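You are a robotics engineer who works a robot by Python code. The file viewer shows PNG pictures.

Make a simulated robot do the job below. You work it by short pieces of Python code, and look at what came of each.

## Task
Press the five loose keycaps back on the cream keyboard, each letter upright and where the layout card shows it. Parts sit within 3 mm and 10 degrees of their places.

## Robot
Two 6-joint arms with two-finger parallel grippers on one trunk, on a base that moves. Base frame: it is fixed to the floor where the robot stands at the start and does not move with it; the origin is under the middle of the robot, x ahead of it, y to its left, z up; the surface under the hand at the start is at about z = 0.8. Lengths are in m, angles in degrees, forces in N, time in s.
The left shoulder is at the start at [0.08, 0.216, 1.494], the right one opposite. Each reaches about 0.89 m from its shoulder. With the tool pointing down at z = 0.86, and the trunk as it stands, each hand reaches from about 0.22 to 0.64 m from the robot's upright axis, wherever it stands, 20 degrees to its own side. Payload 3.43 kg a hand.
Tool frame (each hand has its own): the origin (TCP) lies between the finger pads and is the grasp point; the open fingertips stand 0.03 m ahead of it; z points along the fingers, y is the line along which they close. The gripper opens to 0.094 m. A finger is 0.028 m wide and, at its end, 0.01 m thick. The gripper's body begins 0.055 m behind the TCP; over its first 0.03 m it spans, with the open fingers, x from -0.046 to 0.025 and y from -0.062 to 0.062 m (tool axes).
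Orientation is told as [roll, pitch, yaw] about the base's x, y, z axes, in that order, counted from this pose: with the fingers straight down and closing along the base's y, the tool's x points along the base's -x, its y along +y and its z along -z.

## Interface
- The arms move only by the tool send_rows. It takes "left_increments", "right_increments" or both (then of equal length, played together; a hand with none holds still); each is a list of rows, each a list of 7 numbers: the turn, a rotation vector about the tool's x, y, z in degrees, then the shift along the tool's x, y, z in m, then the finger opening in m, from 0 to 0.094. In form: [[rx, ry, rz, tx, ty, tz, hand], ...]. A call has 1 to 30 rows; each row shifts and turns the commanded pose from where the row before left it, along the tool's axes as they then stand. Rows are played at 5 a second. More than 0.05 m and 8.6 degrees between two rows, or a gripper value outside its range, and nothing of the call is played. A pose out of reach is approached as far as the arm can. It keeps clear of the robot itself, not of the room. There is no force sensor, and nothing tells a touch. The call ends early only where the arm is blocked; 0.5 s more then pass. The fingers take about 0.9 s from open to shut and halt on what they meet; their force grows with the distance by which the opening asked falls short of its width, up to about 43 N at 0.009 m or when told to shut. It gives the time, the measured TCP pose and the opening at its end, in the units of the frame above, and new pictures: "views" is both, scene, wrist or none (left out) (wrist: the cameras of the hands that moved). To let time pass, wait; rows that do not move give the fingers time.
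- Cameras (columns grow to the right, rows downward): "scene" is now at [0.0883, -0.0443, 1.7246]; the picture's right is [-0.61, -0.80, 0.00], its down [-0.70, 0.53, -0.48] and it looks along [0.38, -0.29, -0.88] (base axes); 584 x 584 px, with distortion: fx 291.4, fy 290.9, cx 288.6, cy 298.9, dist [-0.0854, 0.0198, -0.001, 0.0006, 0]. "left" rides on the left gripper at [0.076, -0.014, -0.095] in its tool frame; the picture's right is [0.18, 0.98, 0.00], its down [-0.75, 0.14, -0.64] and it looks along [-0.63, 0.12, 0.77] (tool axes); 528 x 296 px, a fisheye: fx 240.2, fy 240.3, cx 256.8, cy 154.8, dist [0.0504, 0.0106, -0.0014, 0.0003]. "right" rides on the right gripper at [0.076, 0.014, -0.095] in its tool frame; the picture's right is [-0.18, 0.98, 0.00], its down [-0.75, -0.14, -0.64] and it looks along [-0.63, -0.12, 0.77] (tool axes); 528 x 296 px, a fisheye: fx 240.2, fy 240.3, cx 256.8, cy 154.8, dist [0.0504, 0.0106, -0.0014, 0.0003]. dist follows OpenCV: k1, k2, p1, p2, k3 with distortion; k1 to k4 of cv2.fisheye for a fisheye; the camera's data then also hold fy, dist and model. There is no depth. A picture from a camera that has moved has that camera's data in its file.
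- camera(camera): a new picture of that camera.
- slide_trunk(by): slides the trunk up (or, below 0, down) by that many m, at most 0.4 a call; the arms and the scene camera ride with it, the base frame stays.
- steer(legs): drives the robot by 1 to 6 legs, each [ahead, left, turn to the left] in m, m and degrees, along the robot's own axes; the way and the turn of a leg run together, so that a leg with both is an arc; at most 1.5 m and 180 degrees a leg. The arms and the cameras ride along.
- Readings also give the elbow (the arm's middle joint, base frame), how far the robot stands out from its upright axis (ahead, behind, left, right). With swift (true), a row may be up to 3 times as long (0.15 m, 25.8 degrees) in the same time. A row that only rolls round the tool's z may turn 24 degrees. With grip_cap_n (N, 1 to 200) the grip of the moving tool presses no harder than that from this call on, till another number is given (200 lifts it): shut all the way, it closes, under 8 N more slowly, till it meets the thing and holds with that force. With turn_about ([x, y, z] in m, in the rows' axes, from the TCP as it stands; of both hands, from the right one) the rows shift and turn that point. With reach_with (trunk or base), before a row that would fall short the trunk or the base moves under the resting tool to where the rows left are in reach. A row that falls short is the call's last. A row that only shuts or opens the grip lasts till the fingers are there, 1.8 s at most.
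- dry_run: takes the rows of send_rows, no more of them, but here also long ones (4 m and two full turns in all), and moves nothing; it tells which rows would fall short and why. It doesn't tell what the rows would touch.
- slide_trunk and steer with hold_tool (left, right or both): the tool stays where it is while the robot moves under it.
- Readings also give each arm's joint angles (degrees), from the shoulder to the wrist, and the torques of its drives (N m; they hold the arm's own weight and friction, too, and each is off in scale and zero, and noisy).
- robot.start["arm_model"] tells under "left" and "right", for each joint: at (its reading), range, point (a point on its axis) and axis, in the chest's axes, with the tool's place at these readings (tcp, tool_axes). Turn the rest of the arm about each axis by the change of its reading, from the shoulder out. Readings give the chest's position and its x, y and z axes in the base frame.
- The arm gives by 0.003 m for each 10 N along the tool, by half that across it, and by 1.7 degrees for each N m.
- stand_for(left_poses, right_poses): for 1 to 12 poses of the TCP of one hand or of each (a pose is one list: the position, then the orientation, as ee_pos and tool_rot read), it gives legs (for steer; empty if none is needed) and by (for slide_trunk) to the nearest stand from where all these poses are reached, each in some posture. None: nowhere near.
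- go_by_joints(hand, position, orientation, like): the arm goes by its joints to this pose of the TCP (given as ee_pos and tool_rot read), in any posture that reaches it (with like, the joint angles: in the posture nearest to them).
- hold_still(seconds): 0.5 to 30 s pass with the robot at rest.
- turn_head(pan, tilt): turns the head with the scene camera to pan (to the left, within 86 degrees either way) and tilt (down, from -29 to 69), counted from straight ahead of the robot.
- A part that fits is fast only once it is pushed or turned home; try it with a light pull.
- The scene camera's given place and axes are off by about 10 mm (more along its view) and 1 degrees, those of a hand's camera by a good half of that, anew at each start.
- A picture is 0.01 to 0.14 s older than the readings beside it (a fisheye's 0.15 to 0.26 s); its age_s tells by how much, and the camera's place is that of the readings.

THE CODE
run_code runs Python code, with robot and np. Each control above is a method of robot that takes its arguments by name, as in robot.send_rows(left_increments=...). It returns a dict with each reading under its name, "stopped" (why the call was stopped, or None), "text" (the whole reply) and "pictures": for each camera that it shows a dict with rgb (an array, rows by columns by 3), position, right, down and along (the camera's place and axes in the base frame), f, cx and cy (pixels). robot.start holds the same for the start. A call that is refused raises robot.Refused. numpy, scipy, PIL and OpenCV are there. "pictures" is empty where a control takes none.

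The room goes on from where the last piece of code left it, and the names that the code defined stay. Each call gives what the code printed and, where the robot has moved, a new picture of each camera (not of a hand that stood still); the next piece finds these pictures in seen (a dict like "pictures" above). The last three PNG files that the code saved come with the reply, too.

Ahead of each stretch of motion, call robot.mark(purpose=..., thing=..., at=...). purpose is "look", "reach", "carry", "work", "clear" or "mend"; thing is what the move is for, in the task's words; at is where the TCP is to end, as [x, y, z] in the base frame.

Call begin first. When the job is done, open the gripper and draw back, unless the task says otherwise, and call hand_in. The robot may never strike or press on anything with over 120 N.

Request:
begin()

```text
The code runs in /workdir/runs/start0.
clock: 0.0
left_ee_pos: [0.6359, -0.0532, 1.1336]
left_tool_rot: [0.0, 0.0, 0.1]
left_opening: 0.0938
left_joint angles: [-25.8, 49.9, 0.0, 55.7, 0.0, -105.6, 25.8]
left_joint torques: [-1.54, 29.69, -1.23, 10.4, -0.2, -0.4, -0.06]
left_elbow: [0.3485, 0.0823, 1.2915]
right_ee_pos: [0.3396, -0.4823, 1.0246]
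right_tool_rot: [0.1, 0.0, 0.0]
right_opening: 0.0941
right_joint angles: [45.9, 4.5, 0.0, 109.2, 0.0, -113.7, -45.9]
right_joint torques: [-0.27, 10.48, -0.47, 6.53, 0.03, -0.12, 0.0]
right_elbow: [0.1284, -0.2616, 1.1355]
trunk travel left (down, up): [-0.825, 0.015]
robot x, y, heading: [0.0002, 0.0006, 0.1]
stands out: [0.687, 0.332, 0.309, 0.544]
chest position: [-0.0, -0.0004, 1.4938]
chest axes: [[1.0, 0.0, -0.0002], [0.0, 1.0, 0.0001], [0.0002, -0.0001, 1.0]]
head pan, tilt: [-37.3, 61.1]
at 0 s; pictures: scene, right, left
```

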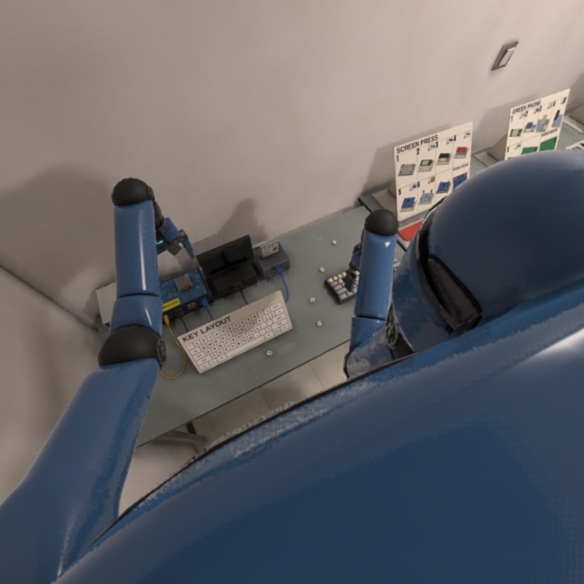

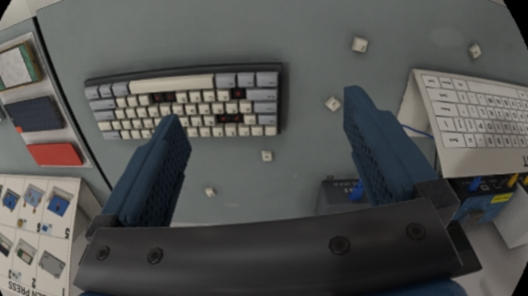

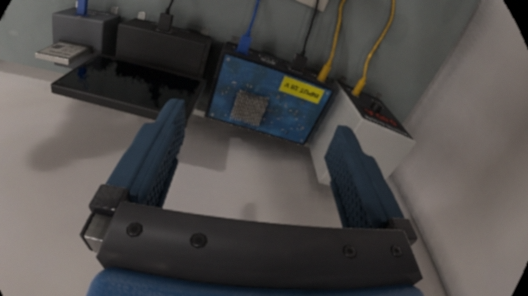

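```python
import cv2, os
from PIL import Image
S=robot.start
print(S.keys())
for k,v in S.items():
    if k not in('pictures','text'): print(k,v)
for c,p in S['pictures'].items():
    print(c,{k:v for k,v in p.items() if k!='rgb'})
def save(img,name,box=None,s=3):
    if box: img=img[box[1]:box[3],box[0]:box[2]]
    Image.fromarray(cv2.resize(img,None,fx=s,fy=s,interpolation=cv2.INTER_CUBIC)).save(name)
save(S['pictures']['scene']['rgb'],'a.png',(150,200,400,400),5)
save(S['pictures']['right']['rgb'],'b.png',None,3)
```

```text
dict_keys(['stopped', 'text', 'clock', 'left_ee_pos', 'left_tool_rot', 'left_opening', 'left_joint angles', 'left_joint torques', 'left_elbow', 'right_ee_pos', 'right_tool_rot', 'right_opening', 'right_joint angles', 'right_joint torques', 'right_elbow', 'trunk travel left (down, up)', 'robot x, y, heading', 'stands out', 'chest position', 'chest axes', 'head pan, tilt', 'pictures', 'arm_model'])
stopped None
clock 0.0
left_ee_pos [0.6359, -0.0532, 1.1336]
left_tool_rot [0.0, 0.0, 0.1]
left_opening 0.0938
left_joint angles [-25.8, 49.9, 0.0, 55.7, 0.0, -105.6, 25.8]
left_joint torques [-1.54, 29.69, -1.23, 10.4, -0.2, -0.4, -0.06]
left_elbow [0.3485, 0.0823, 1.2915]
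right_ee_pos [0.3396, -0.4823, 1.0246]
right_tool_rot [0.1, 0.0, 0.0]
right_opening 0.0941
right_joint angles [45.9, 4.5, 0.0, 109.2, 0.0, -113.7, -45.9]
right_joint torques [-0.27, 10.48, -0.47, 6.53, 0.03, -0.12, 0.0]
right_elbow [0.1284, -0.2616, 1.1355]
trunk travel left (down, up) [-0.825, 0.015]
robot x, y, heading [0.0002, 0.0006, 0.1]
stands out [0.687, 0.332, 0.309, 0.544]
chest position [-0.0, -0.0004, 1.4938]
chest axes [[1.0, 0.0, -0.0002], [0.0, 1.0, 0.0001], [0.0002, -0.0001, 1.0]]
head pan, tilt [-37.3, 61.1]
arm_model {'left': {'at': [-25.8, 49.91, 0.0, 55.71, 0.0, -105.62, 25.79], 'range': [[-107.0, 107.0], [-66.0, 124.0], [0.0, 0.0], [2.0, 147.0], [-164.0, 164.0], [-115.0, 115.0], [-172.0, 172.0]], 'point': [[0.0796, 0.2158, 0.1021], [0.0796, 0.2158, 0.0002], [0.1546, 0.1796, -0.0698], [0.3508, 0.0847, -0.2048], [0.4479, 0.0378, -0.213], [0.6351, -0.0527, -0.1548], [0.6351, -0.0527, -0.2248]], 'axis': [[-0.0002, 0.0001, 1.0], [-0.4352, -0.9004, 0.0], [0.0, 0.0, 0.0], [-0.4352, -0.9004, 0.0], [-0.867, 0.4191, -0.2696], [-0.4352, -0.9004, 0.0], [-0.0003, 0.0001, 1.0]], 'slides': [False, False, False, False, False, False, False], 'tcp': [0.6352, -0.0527, -0.3598], 'tool_axes': [[-1.0, 0.0, -0.0003], [0.0, 1.0, -0.0001], [0.0003, -0.0001, -1.0]]}, 'right': {'at': [45.88, 4.52, 0.0, 109.21, 0.0, -113.73, -45.88], 'range': [[-107.0, 107.0], [-66.0, 124.0], [0.0, 0.0], [2.0, 147.0], [-164.0, 164.0], [-115.0, 115.0], [-172.0, 172.0]], 'point': [[0.0796, -0.2154, 0.1021], [0.0796, -0.2155, 0.0003], [0.0856, -0.2216, -0.1081], [0.1253, -0.2625, -0.3581], [0.2004, -0.34, -0.3511], [0.338, -0.4819, -0.2641], [0.3381, -0.4819, -0.3341]], 'axis': [[0.0002, -0.0001, -1.0], [-0.7179, -0.6962, -0.0001], [0.0, 0.0, 0.0], [-0.7179, -0.6962, -0.0001], [0.6372, -0.6571, 0.4026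], [-0.7179, -0.6961, 0.0], [0.0002, -0.0001, -1.0]], 'slides': [False, False, False, False, False, False, False], 'tcp': [0.3381, -0.4819, -0.4691], 'tool_axes': [[-1.0, 0.0, -0.0002], [0.0, 1.0, -0.0001], [0.0002, -0.0001, -1.0]]}}
scene {'position': array([ 0.0883, -0.0443,  1.7246]), 'right': array([-6.057e-01, -7.957e-01,  1.000e-04]), 'down': array([-0.6965,  0.5302, -0.4834]), 'along': array([ 0.3846, -0.2929, -0.8754]), 'f': 291.4, 'cx': 288.6, 'cy': 298.9, 'fy': 290.9, 'dist': array([-0.0854,  0.0198, -0.001 ,  0.0006,  0.    ]), 'model': 'radial', 'age_s': 0.044}
right {'position': array([ 0.2631, -0.4675,  1.1187]), 'right': array([1.844e-01, 9.829e-01, 6.000e-04]), 'down': array([ 0.7542, -0.1418,  0.6411]), 'along': array([ 0.6302, -0.1177, -0.7674]), 'f': 240.2, 'cx': 256.8, 'cy': 154.8, 'fy': 240.3, 'dist': array([ 0.0504,  0.0106, -0.0014,  0.0003]), 'model': 'fisheye', 'age_s': 0.206}
left {'position': array([ 0.5586, -0.0671,  1.2277]), 'right': array([-1.845e-01,  9.828e-01, -8.000e-04]), 'down': array([0.7538, 0.1419, 0.6416]), 'along': array([ 0.6306,  0.1178, -0.7671]), 'f': 240.2, 'cx': 256.8, 'cy': 154.8, 'fy': 240.3, 'dist': array([ 0.0504,  0.0106, -0.0014,  0.0003]), 'model': 'fisheye', 'age_s': 0.23}
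at 0 s; pictures: a.png, b.png
```

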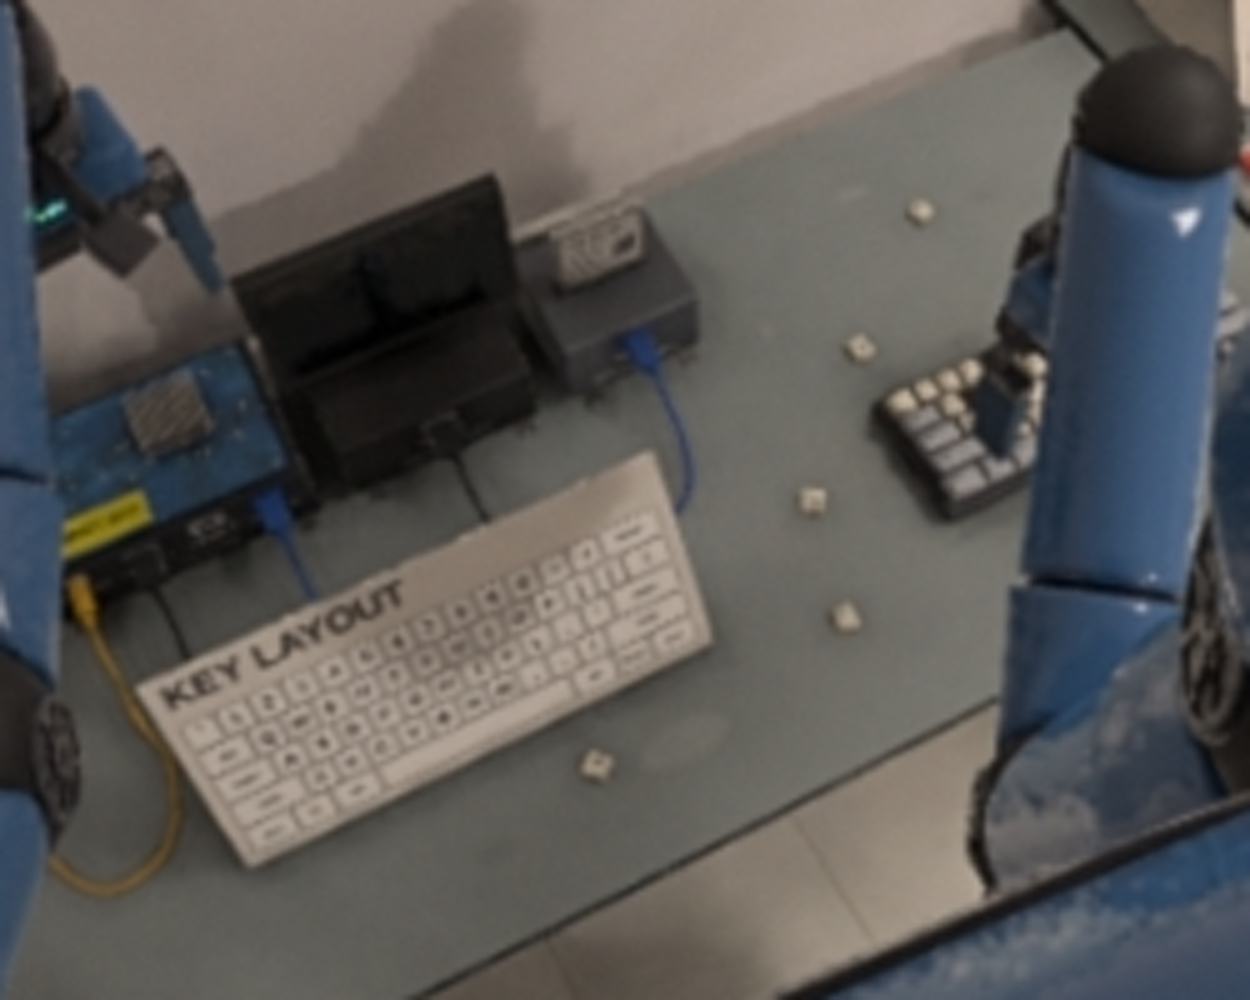

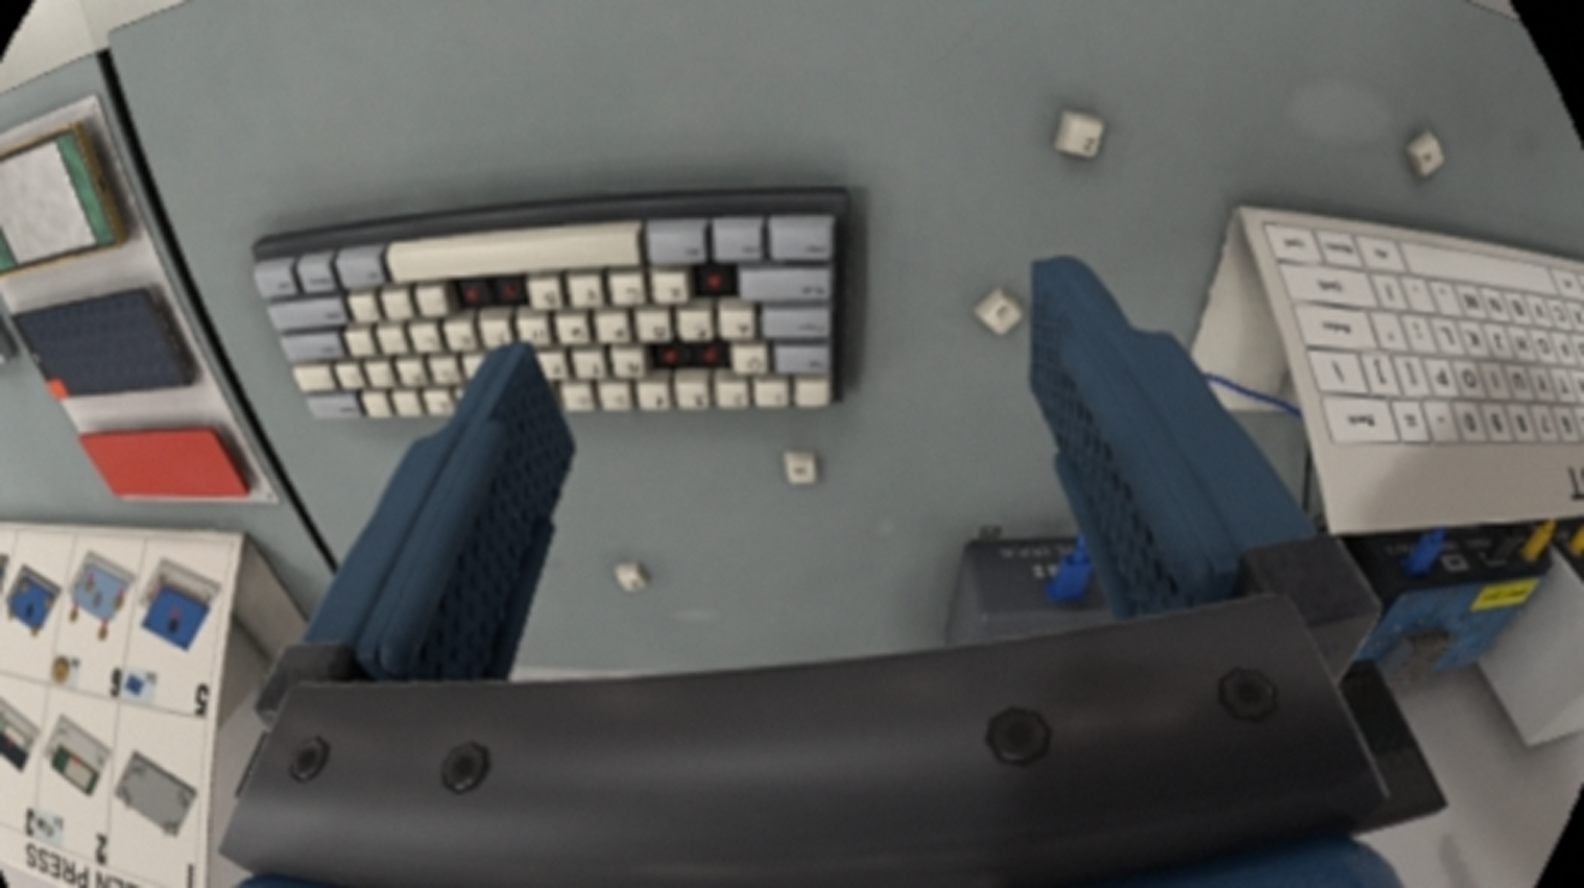

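```python
from scipy.spatial.transform import Rotation as Rot
def camR(p): return np.stack([p['right'],p['down'],p['along']],1)
def Kmat(p): return np.array([[p['f'],0,p['cx']],[0,p['fy'],p['cy']],[0,0,1.]])
def proj(p,X):
    X=np.asarray(X,float); sh=X.shape[:-1]
    c=(X.reshape(-1,3)-p['position'])@camR(p)
    d=p['dist']
    if p['model']=='fisheye':
        r=np.hypot(c[:,0],c[:,1])+1e-12; th=np.arctan2(r,c[:,2])
        td=th*(1+d[0]*th**2+d[1]*th**4+d[2]*th**6+d[3]*th**8)
        x=c[:,0]/r*td;y=c[:,1]/r*td
    else:
        a=c[:,0]/c[:,2];b=c[:,1]/c[:,2];r2=a*a+b*b
        k=1+d[0]*r2+d[1]*r2**2+d[4]*r2**3
        x=a*k+2*d[2]*a*b+d[3]*(r2+2*a*a); y=b*k+d[2]*(r2+2*b*b)+2*d[3]*a*b
    return np.stack([x*p['f']+p['cx'],y*p['fy']+p['cy']],-1).reshape(sh+(2,))
def ray(p,uv):
    uv=np.asarray(uv,float).reshape(-1,2); d=p['dist']
    if p['model']=='fisheye':
        x=(uv[:,0]-p['cx'])/p['f'];y=(uv[:,1]-p['cy'])/p['fy'];td=np.hypot(x,y)+1e-12;th=td.copy()
        for i in range(20): th=td/(1+d[0]*th**2+d[1]*th**4+d[2]*th**6+d[3]*th**8)
        c=np.stack([x/td*np.sin(th),y/td*np.sin(th),np.cos(th)],1)
    else:
        u=cv2.undistortPoints(uv.reshape(-1,1,2),Kmat(p),np.array(d)).reshape(-1,2)
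        c=np.c_[u,np.ones(len(u))]; c/=np.linalg.norm(c,axis=1)[:,None]
    return c@camR(p).T
def onz(p,uv,z):
    r=ray(p,uv); t=(z-p['position'][2])/r[:,2]
    return p['position']+r*t[:,None]
def top(p,x0,x1,y0,y1,z,res=0.0005,grid=None):
    # image up=+x, right=-y
    xs=np.arange(x1,x0,-res);ys=np.arange(y1,y0,-res)
    X,Y=np.meshgrid(xs,ys,indexing='ij')
    uv=proj(p,np.stack([X,Y,np.full_like(X,z)],-1)).astype(np.float32)
    im=cv2.remap(p['rgb'],uv[...,0],uv[...,1],cv2.INTER_CUBIC)
    if grid:
        for x in np.arange(np.ceil(x0/grid)*grid,x1,grid):
            r=int(round((x1-x)/res)); cv2.line(im,(0,r),(12,r),(255,255,0),1); cv2.putText(im,'%.3f'%x,(14,r+4),0,0.4,(255,255,0),1)
        for y in np.arange(np.ceil(y0/grid)*grid,y1,grid):
            c=int(round((y1-y)/res)); cv2.line(im,(c,0),(c,12),(255,255,0),1); cv2.putText(im,'%.3f'%y,(c-22,24),0,0.4,(255,255,0),1)
    return im
P0=S['pictures']
Image.fromarray(top(P0['right'],0.2,0.7,-0.8,0.0,0.8,0.0005,0.05)).save('a.png')
Image.fromarray(top(P0['scene'],0.2,0.7,-0.8,0.0,0.8,0.0005,0.05)).save('b.png')
capsR=np.array([[1080,134],[1426,154],[998,311],[800,467],[630,576]])/3-1/3
capsS=np.array([[845,616],[597,765],[811,500],[859,348],[920,211]])/5+[150,200]-0.4
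def tri(ps,uvs):
    A=np.zeros((3,3));b=np.zeros(3)
    for p,uv in zip(ps,uvs):
        r=ray(p,uv)[0];M=np.eye(3)-np.outer(r,r);A+=M;b+=M@p['position']
    X=np.linalg.solve(A,b)
    return X,[np.round(proj(p,X)-uv,1) for p,uv in zip(ps,uvs)]
for a,b in zip(capsR,capsS): print(tri([P0['right'],P0['scene']],[a,b]))
```

```text
(array([ 0.3430593 , -0.36177325,  0.84789185]), [array([-0.1, -0.9]), array([-0.2, -0.3])])
(array([ 0.36067803, -0.17344114,  0.84030935]), [array([ 0. , -0.5]), array([-0.1, -0.2])])
(array([ 0.42025491, -0.3978871 ,  0.84909829]), [array([-0.2,  1.7]), array([0.2, 0.6])])
(array([ 0.49041671, -0.49863561,  0.85500363]), [array([-1.9,  4.1]), array([-0.1,  1.8])])
(array([ 0.5628262 , -0.61654453,  0.84729336]), [array([-4.7,  4.6]), array([-1.4,  2.7])])
at 0 s; pictures: a.png, b.png
```

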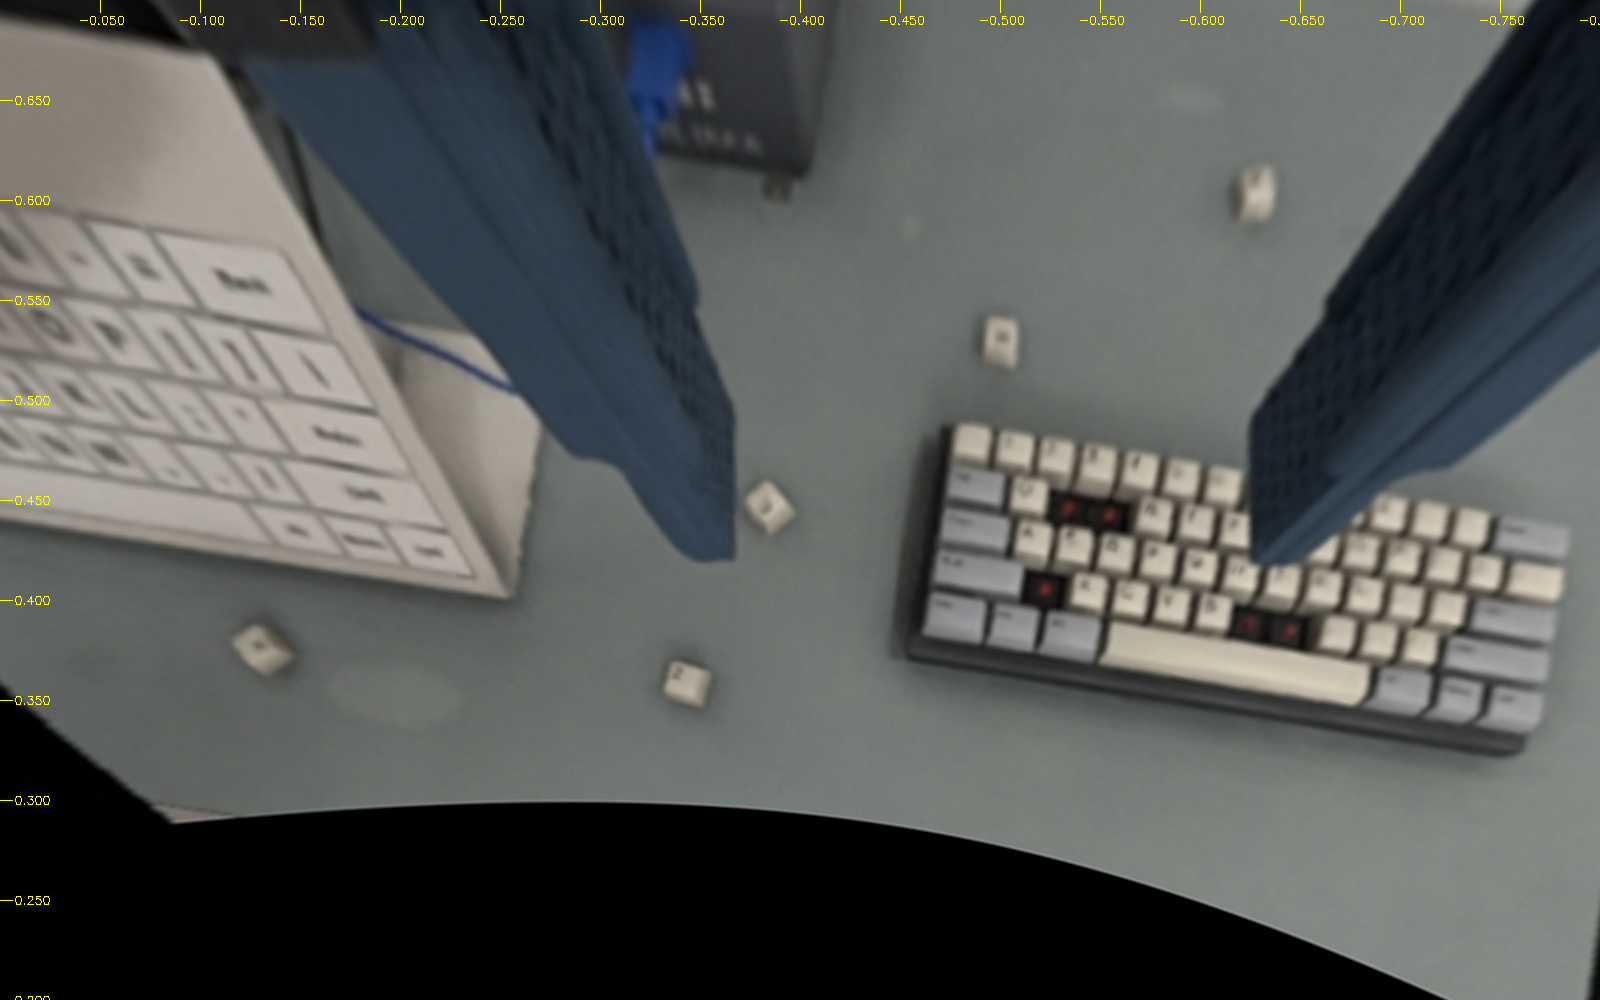

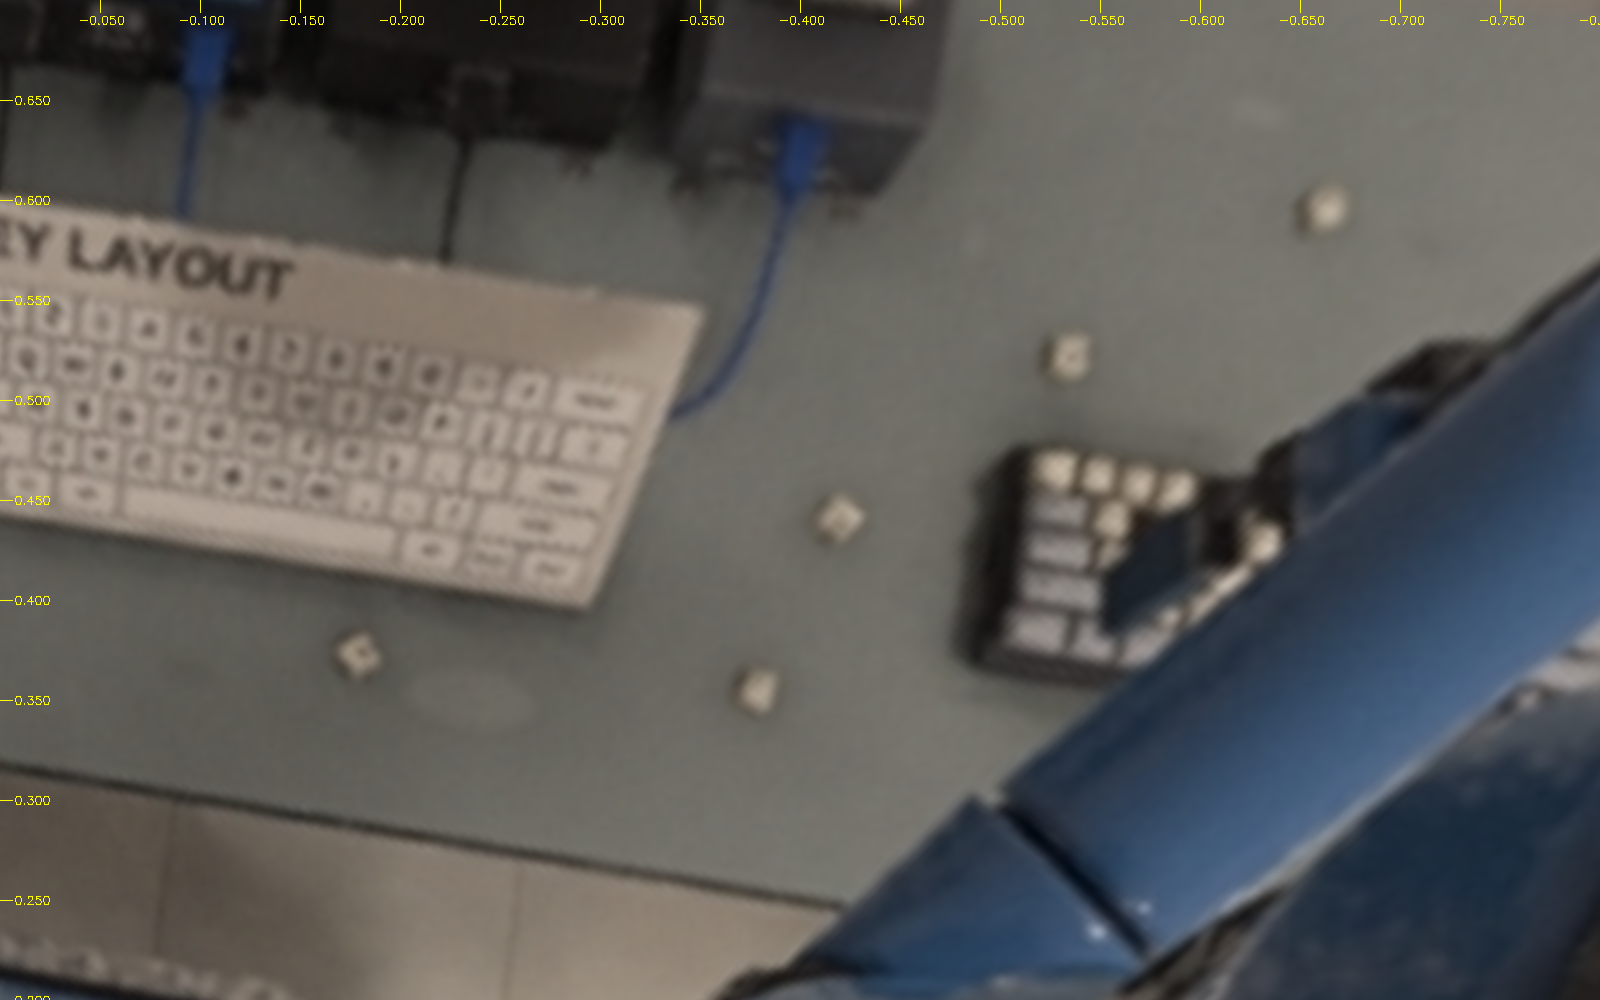

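```python
def toolR(rpy):
    return Rot.from_euler('xyz',rpy,degrees=True).as_matrix()@np.diag([-1.,1,-1])
def view(p,center,half,n=500,up=(1,0,0)):
    # pinhole re-view toward 'center' from the camera place
    c=np.array(center,float);z=c-p['position'];D=np.linalg.norm(z);z/=D
    x=np.cross(z,np.array(up,float));x/=np.linalg.norm(x);y=np.cross(z,x)
    if np.isscalar(half): half=(half,half)
    a=np.linspace(-half[0],half[0],n);b=np.linspace(-half[1],half[1],int(n*half[1]/half[0]));A,B=np.meshgrid(a,b)
    uv=proj(p,c+A[...,None]*x+B[...,None]*y).astype(np.float32)
    return cv2.remap(p['rgb'],uv[...,0],uv[...,1],cv2.INTER_LANCZOS4)
def stretch(im,lo=1,hi=99.7):
    a,b=np.percentile(im,[lo,hi]);return np.clip((im.astype(float)-a)/(b-a)*255,0,255).astype(np.uint8)
pr=P0['right']
ims=[stretch(view(pr,onz(pr,u,0.83)[0],0.02,300)) for u in capsR]
Image.fromarray(np.hstack(ims)).save('a.png')
Image.fromarray(stretch(view(P0['scene'],[0.48,-0.12,0.85],(0.22,0.11),1500))).save('b.png')
im=cv2.resize(pr['rgb'],None,fx=3,fy=3,interpolation=cv2.INTER_CUBIC)
im=(255*(im/255.)**0.6).astype(np.uint8)
Rt=toolR(S['right_tool_rot']);t=np.array(S['right_ee_pos'])
for sy in(-1,1):
    for z in (0.03,0.0,-0.02):
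        pts=np.array([[-.014,sy*.047,z],[.014,sy*.047,z],[.014,sy*.057,z],[-.014,sy*.057,z]])
        uv=(proj(pr,t+pts@Rt.T)+.5)*3-.5
        cv2.polylines(im,[uv.round().astype(np.int32)],True,(255,255,0),1)
Image.fromarray(im).save('c.png')
poses=[[0.35,-0.36,0.86,0,0,0],[0.37,-0.17,0.86,0,0,0],[0.43,-0.39,0.86,0,0,0],[0.5,-0.5,0.86,0,0,0],[0.58,-0.62,0.86,0,0,0],[0.37,-0.63,0.95,0,0,0],[0.37,-0.17,0.95,0,0,0]]
print(robot.stand_for(right_poses=poses)['text'])
```

```text
legs: [[0.15, -0.15, 0.0]]
by: 0.0
at 0 s; pictures: scene, a.png, b.png, c.png
```

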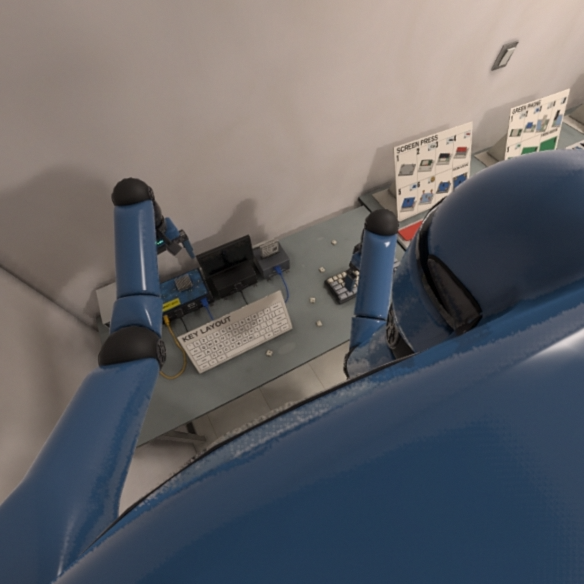

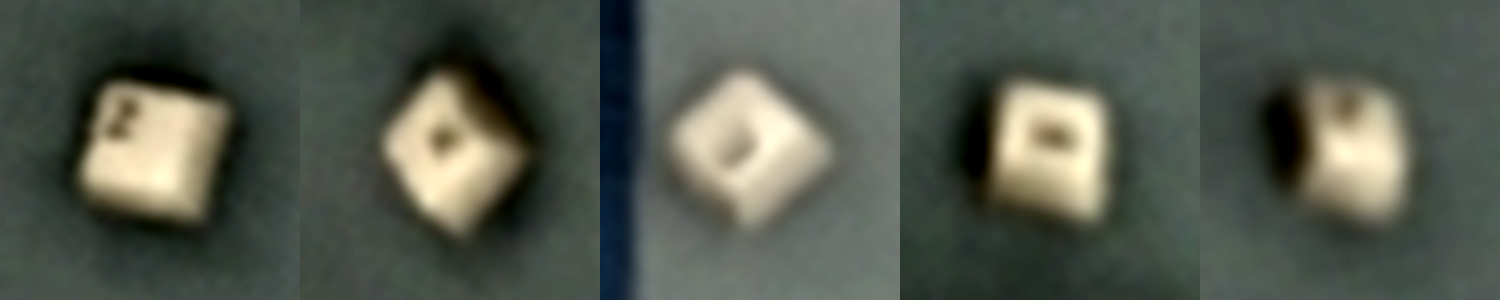

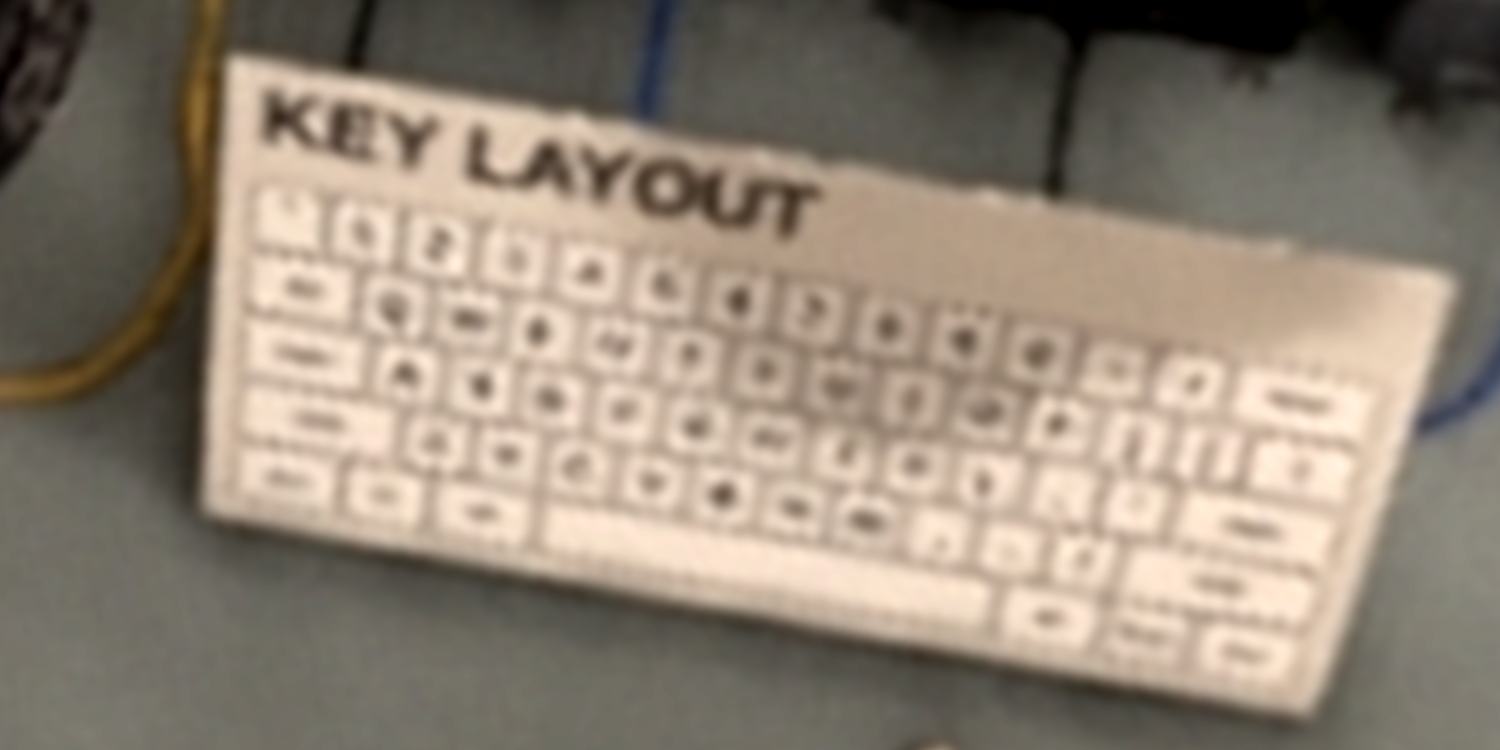

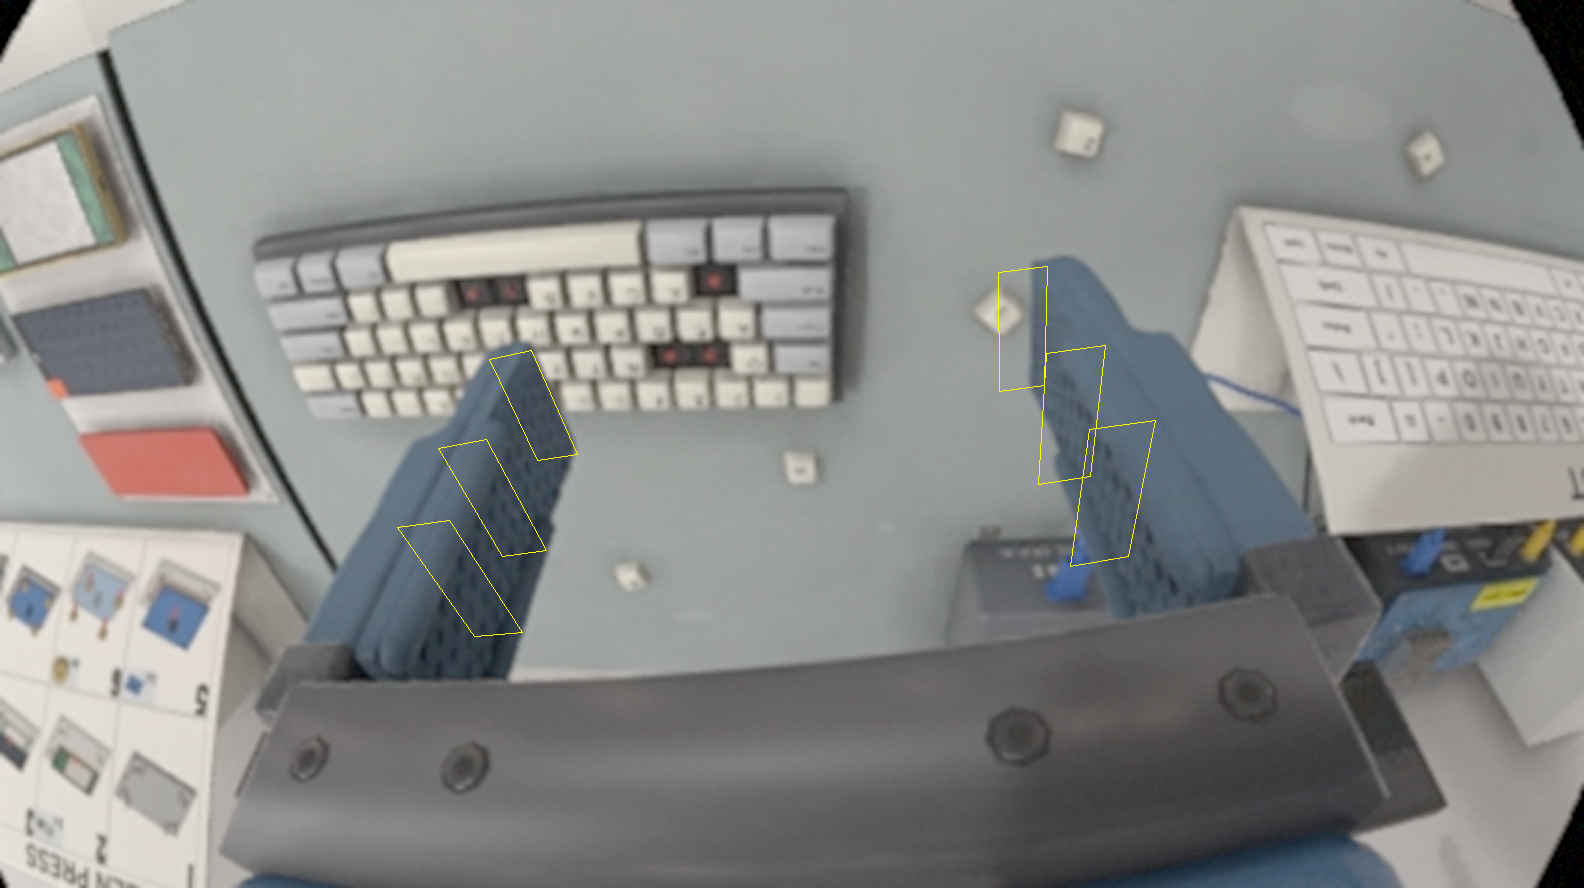

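```python
from scipy.spatial.transform import Slerp
cmd={'p':np.array(S['right_ee_pos']),'R':toolR(S['right_tool_rot']),'g':0.094}
LOG=[dict(r=S,pic=P0['right'],tag='start')]
def mkrows(way,start=None):
    """way: list of (pos,R,g) dense poses"""
    st=start or cmd;p,R=st['p'].copy(),st['R'].copy();rows=[]
    for q,Q,g in way:
        rv=Rot.from_matrix(R.T@Q).as_rotvec(degrees=True);t=R.T@(np.array(q)-p)
        rows.append([*map(float,rv),*map(float,t),float(g)]);p,R=np.array(q,float),Q
    return rows
def path(pts,R1=None,g1=None,step=0.03,astep=7.0,n=None,rwin=(0,1),gwin=(0,1),ease=True,start=None):
    """smooth path from the commanded pose through corner points (Bezier-rounded) to the last one"""
    st=start or cmd
    P=[st['p']]+[np.array(x,float) for x in pts];R0=st['R'];R1=R0 if R1 is None else R1;g0=st['g'];g1=g0 if g1 is None else g1
    d=[P[0]]
    for i in range(1,len(P)-1):
        a=P[i]-P[i-1];b=P[i+1]-P[i];la=np.linalg.norm(a);lb=np.linalg.norm(b);r=min(0.03,la*0.5,lb*0.5)
        A=P[i]-a/la*r;B=P[i]+b/lb*r
        for s in np.linspace(0,1,12): d.append((1-s)**2*A+2*s*(1-s)*P[i]+s*s*B)
    d.append(P[-1]);d=np.array(d);L=np.r_[0,np.cumsum(np.linalg.norm(np.diff(d,axis=0),axis=1))]
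    ang=np.degrees(Rot.from_matrix(R0.T@R1).magnitude())
    k=1.3 if ease else 1.0
    if n is None: n=int(max(2,np.ceil(k*L[-1]/step),np.ceil(k*ang/astep/(rwin[1]-rwin[0]))))
    u=np.arange(1,n+1)/n
    s=(0.4*u+0.6*(3*u**2-2*u**3)) if ease else u
    sl=Slerp([0,1],Rot.from_matrix([R0,R1]));w=lambda s,win:float(np.clip((s-win[0])/(win[1]-win[0]),0,1))
    return [(np.array([np.interp(x*L[-1],L,d[:,j]) for j in range(3)]),sl(w(x,rwin)).as_matrix(),g0+(g1-g0)*w(x,gwin)) for x in s]
def endof(way): return {'p':np.array(way[-1][0]),'R':way[-1][1],'g':way[-1][2]}
def play(way,tag='',views='wrist',**kw):
    rows=mkrows(way)
    r=robot.send_rows(right_increments=rows,views=views,**kw)
    cmd.update(endof(way))
    e=np.array(r['right_ee_pos'])-cmd['p'];er=Rot.from_matrix(toolR(r['right_tool_rot'])@cmd['R'].T).as_rotvec(degrees=True)
    print(tag,len(rows),'rows; t',r['clock'],'pos',r['right_ee_pos'],'rot',r['right_tool_rot'],'open',r['right_opening'],'err mm',np.round(e*1000,1),'deg',np.round(er,2),'stopped',r['stopped'],'chest z',r['chest position'][2])
    print('   joints',r['right_joint angles'],'torq',r['right_joint torques'])
    LOG.append(dict(r=r,pic=r['pictures'].get('right'),tag=tag,cmd=dict(cmd)))
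    return r
def dry(way):
    print(robot.dry_run(right_increments=mkrows(way))['text'])
w=path([[0.345,-0.365,0.93]],toolR([0,0,-13]),0.04)
dry(w)
robot.mark(purpose='reach',thing='keycap Z',at=[0.345,-0.355,0.85])
r=play(w,'Z hover',views='both')
save(r['pictures']['right']['rgb'],'a.png',None,3)
print(r['text'])
```

```text
every row is in reach
Z hover 7 rows; t 1.9 pos [0.3428, -0.3657, 0.9292] rot [-0.2, 0.0, -13.0] open 0.04 err mm [-2.2 -0.7 -0.8] deg [-0.19  0.04 -0.  ] stopped None chest z 1.4938
   joints [29.5, -8.6, 0.0, 106.0, -0.2, -97.4, -16.5] torq [-0.12, 6.91, -0.57, 6.71, 0.02, -0.03, 0.0]
clock: 1.9
left_ee_pos: [0.6358, -0.0531, 1.1337]
left_tool_rot: [0.0, 0.0, 0.1]
left_opening: 0.0938
left_joint angles: [-25.8, 49.9, 0.0, 55.8, 0.0, -105.7, 25.8]
left_joint torques: [-1.75, 30.9, -2.25, 10.39, -0.18, -0.3, -0.03]
left_elbow: [0.3501, 0.0864, 1.2884]
right_ee_pos: [0.3428, -0.3657, 0.9292]
right_tool_rot: [-0.2, 0.0, -13.0]
right_opening: 0.04
right_joint angles: [29.5, -8.6, 0.0, 106.0, -0.2, -97.4, -16.5]
right_joint torques: [-0.12, 6.91, -0.57, 6.71, 0.02, -0.03, 0.0]
right_elbow: [0.0663, -0.2066, 1.1292]
right joints allow a turn about the tool's z of: [180.0, -150.0]
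trunk travel left (down, up): [-0.825, 0.015]
robot x, y, heading: [0.0002, 0.0006, 0.1]
stands out: [0.686, 0.332, 0.309, 0.417]
chest position: [-0.0, -0.0003, 1.4938]
chest axes: [[1.0, 0.0, -0.0003], [0.0, 1.0, 0.0001], [0.0003, -0.0001, 1.0]]
head pan, tilt: [-37.3, 61.1]
at 2 s; pictures: scene, right, a.png
```

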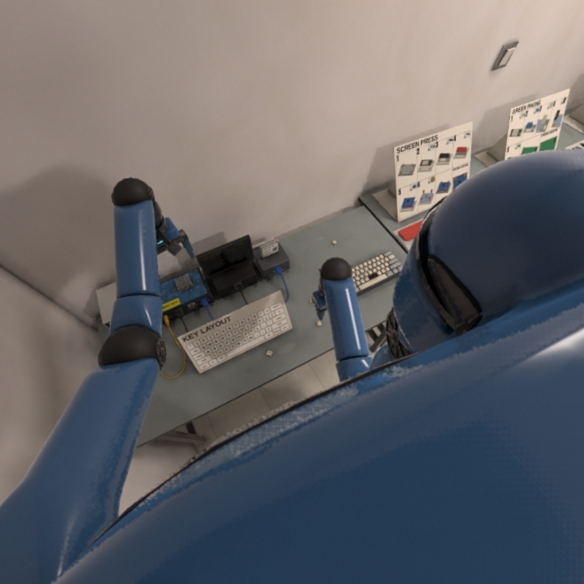

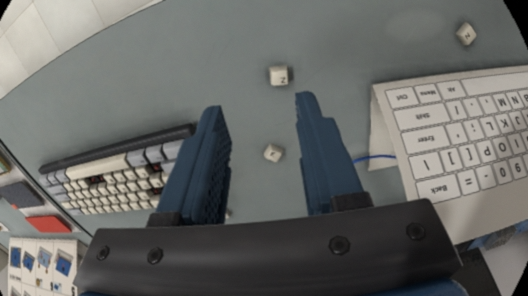

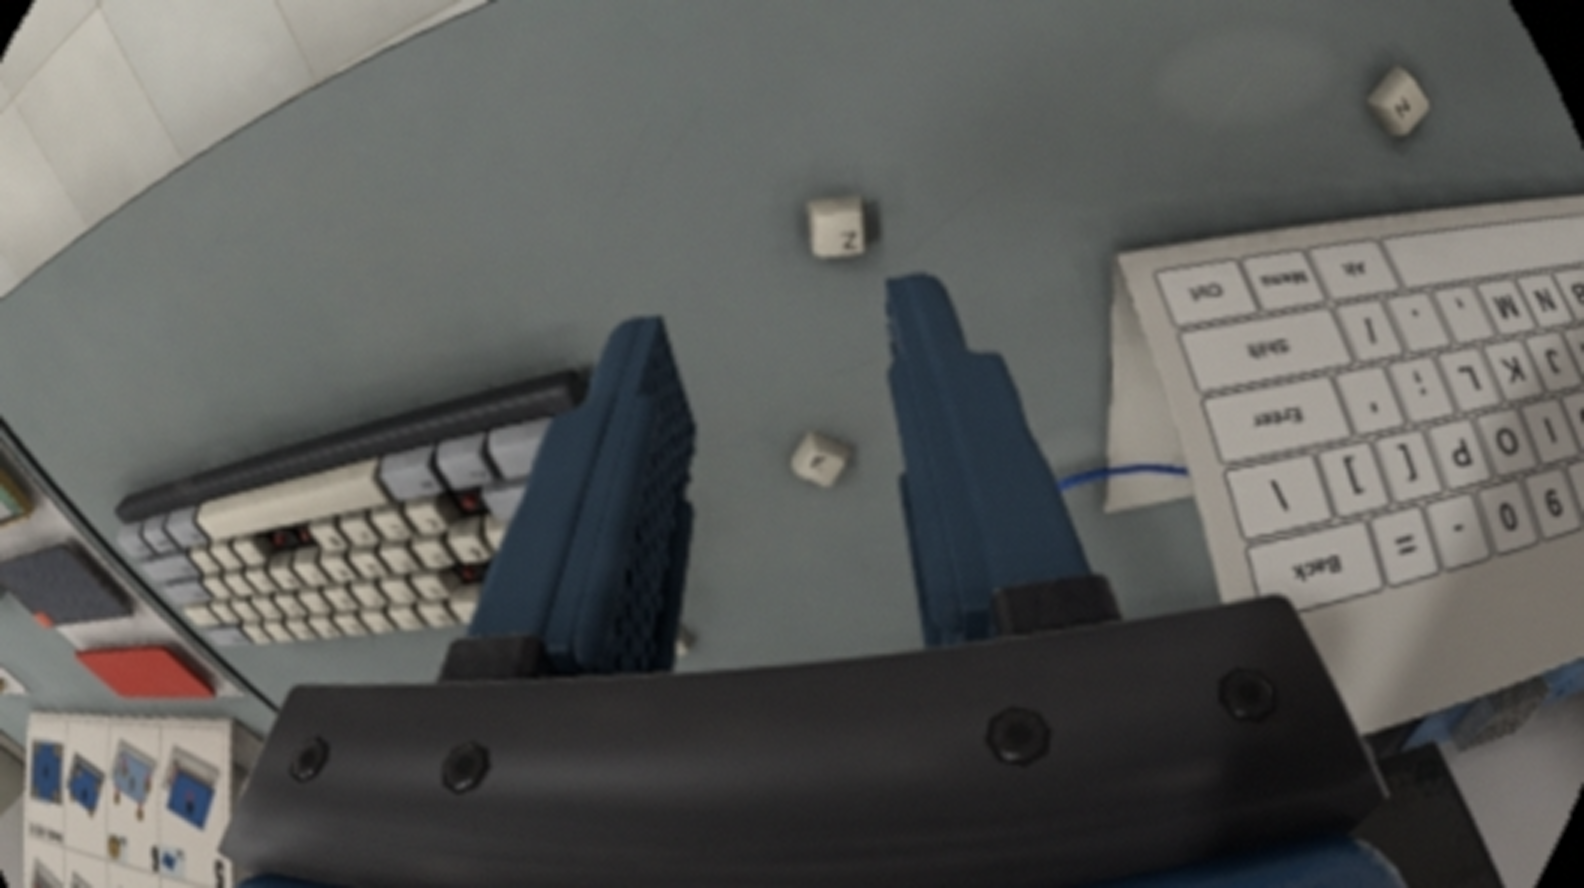

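```python
def snap(n=4,cam='right',tag=''):
    rs=[robot.camera(camera=cam) for i in range(n)]
    p=dict(rs[-1]['pictures'][cam]); st=np.stack([x['pictures'][cam]['rgb'].astype(float) for x in rs])
    p['rgb']=st.mean(0).round().astype(np.uint8);p['f32']=st.mean(0).astype(np.float32)
    p['tp']=np.array(rs[-1]['right_ee_pos']) if 'right_ee_pos' in rs[-1] else None
    p['r']=rs[-1];p['noise']=st.std(0).mean()
    return p
p1=snap(4)
print(p1['r']['text'],p1['noise'],p1['position'],p1['right'],p1['down'],p1['along'])
print(r['pictures']['right']['position'],np.abs(r['pictures']['right']['rgb'].astype(float)-p1['rgb']).mean())
def gridview(img,box,s,name,gamma=0.7,marks=None):
    sub=img[box[1]:box[3],box[0]:box[2]]
    im=cv2.resize(sub,None,fx=s,fy=s,interpolation=cv2.INTER_CUBIC);im=(255*np.clip(im/255.,0,1)**gamma).astype(np.uint8).copy()
    for x in range((box[0]+9)//10*10,box[2],10):
        c=int((x-box[0]+.5)*s);cv2.line(im,(c,0),(c,8),(255,255,0),1);cv2.putText(im,str(x),(c-12,20),0,0.4,(255,255,0),1)
    for y in range((box[1]+9)//10*10,box[3],10):
        c=int((y-box[1]+.5)*s);cv2.line(im,(0,c),(8,c),(255,255,0),1);cv2.putText(im,str(y),(10,c+4),0,0.4,(255,255,0),1)
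    if marks:
        for m in marks:
            q=((np.array(m)-box[:2]+.5)*s-.5)
            if q.ndim==1: cv2.drawMarker(im,tuple(int(v) for v in q.round()),(0,255,0),cv2.MARKER_CROSS,9,1)
            else: cv2.polylines(im,[(q*16).round().astype(np.int32)],True,(255,0,255),1,cv2.LINE_AA,4)
    if name: Image.fromarray(im).save(name)
    return im
gridview(p1['rgb'],(180,50,340,180),9,'a.png',0.55)
gridview(P0['right']['rgb'],(140,70,380,190),6,'b.png',0.55)
```

```text
taken 3.889213578833842 [ 0.272  -0.3331  1.024 ] [ 0.3985  0.9172 -0.0021] [ 0.7026 -0.3038  0.6435] [ 0.5896 -0.2578 -0.7655]
[ 0.272  -0.3331  1.024 ] 6.579012250887251
at 2 s; pictures: a.png, b.png
```

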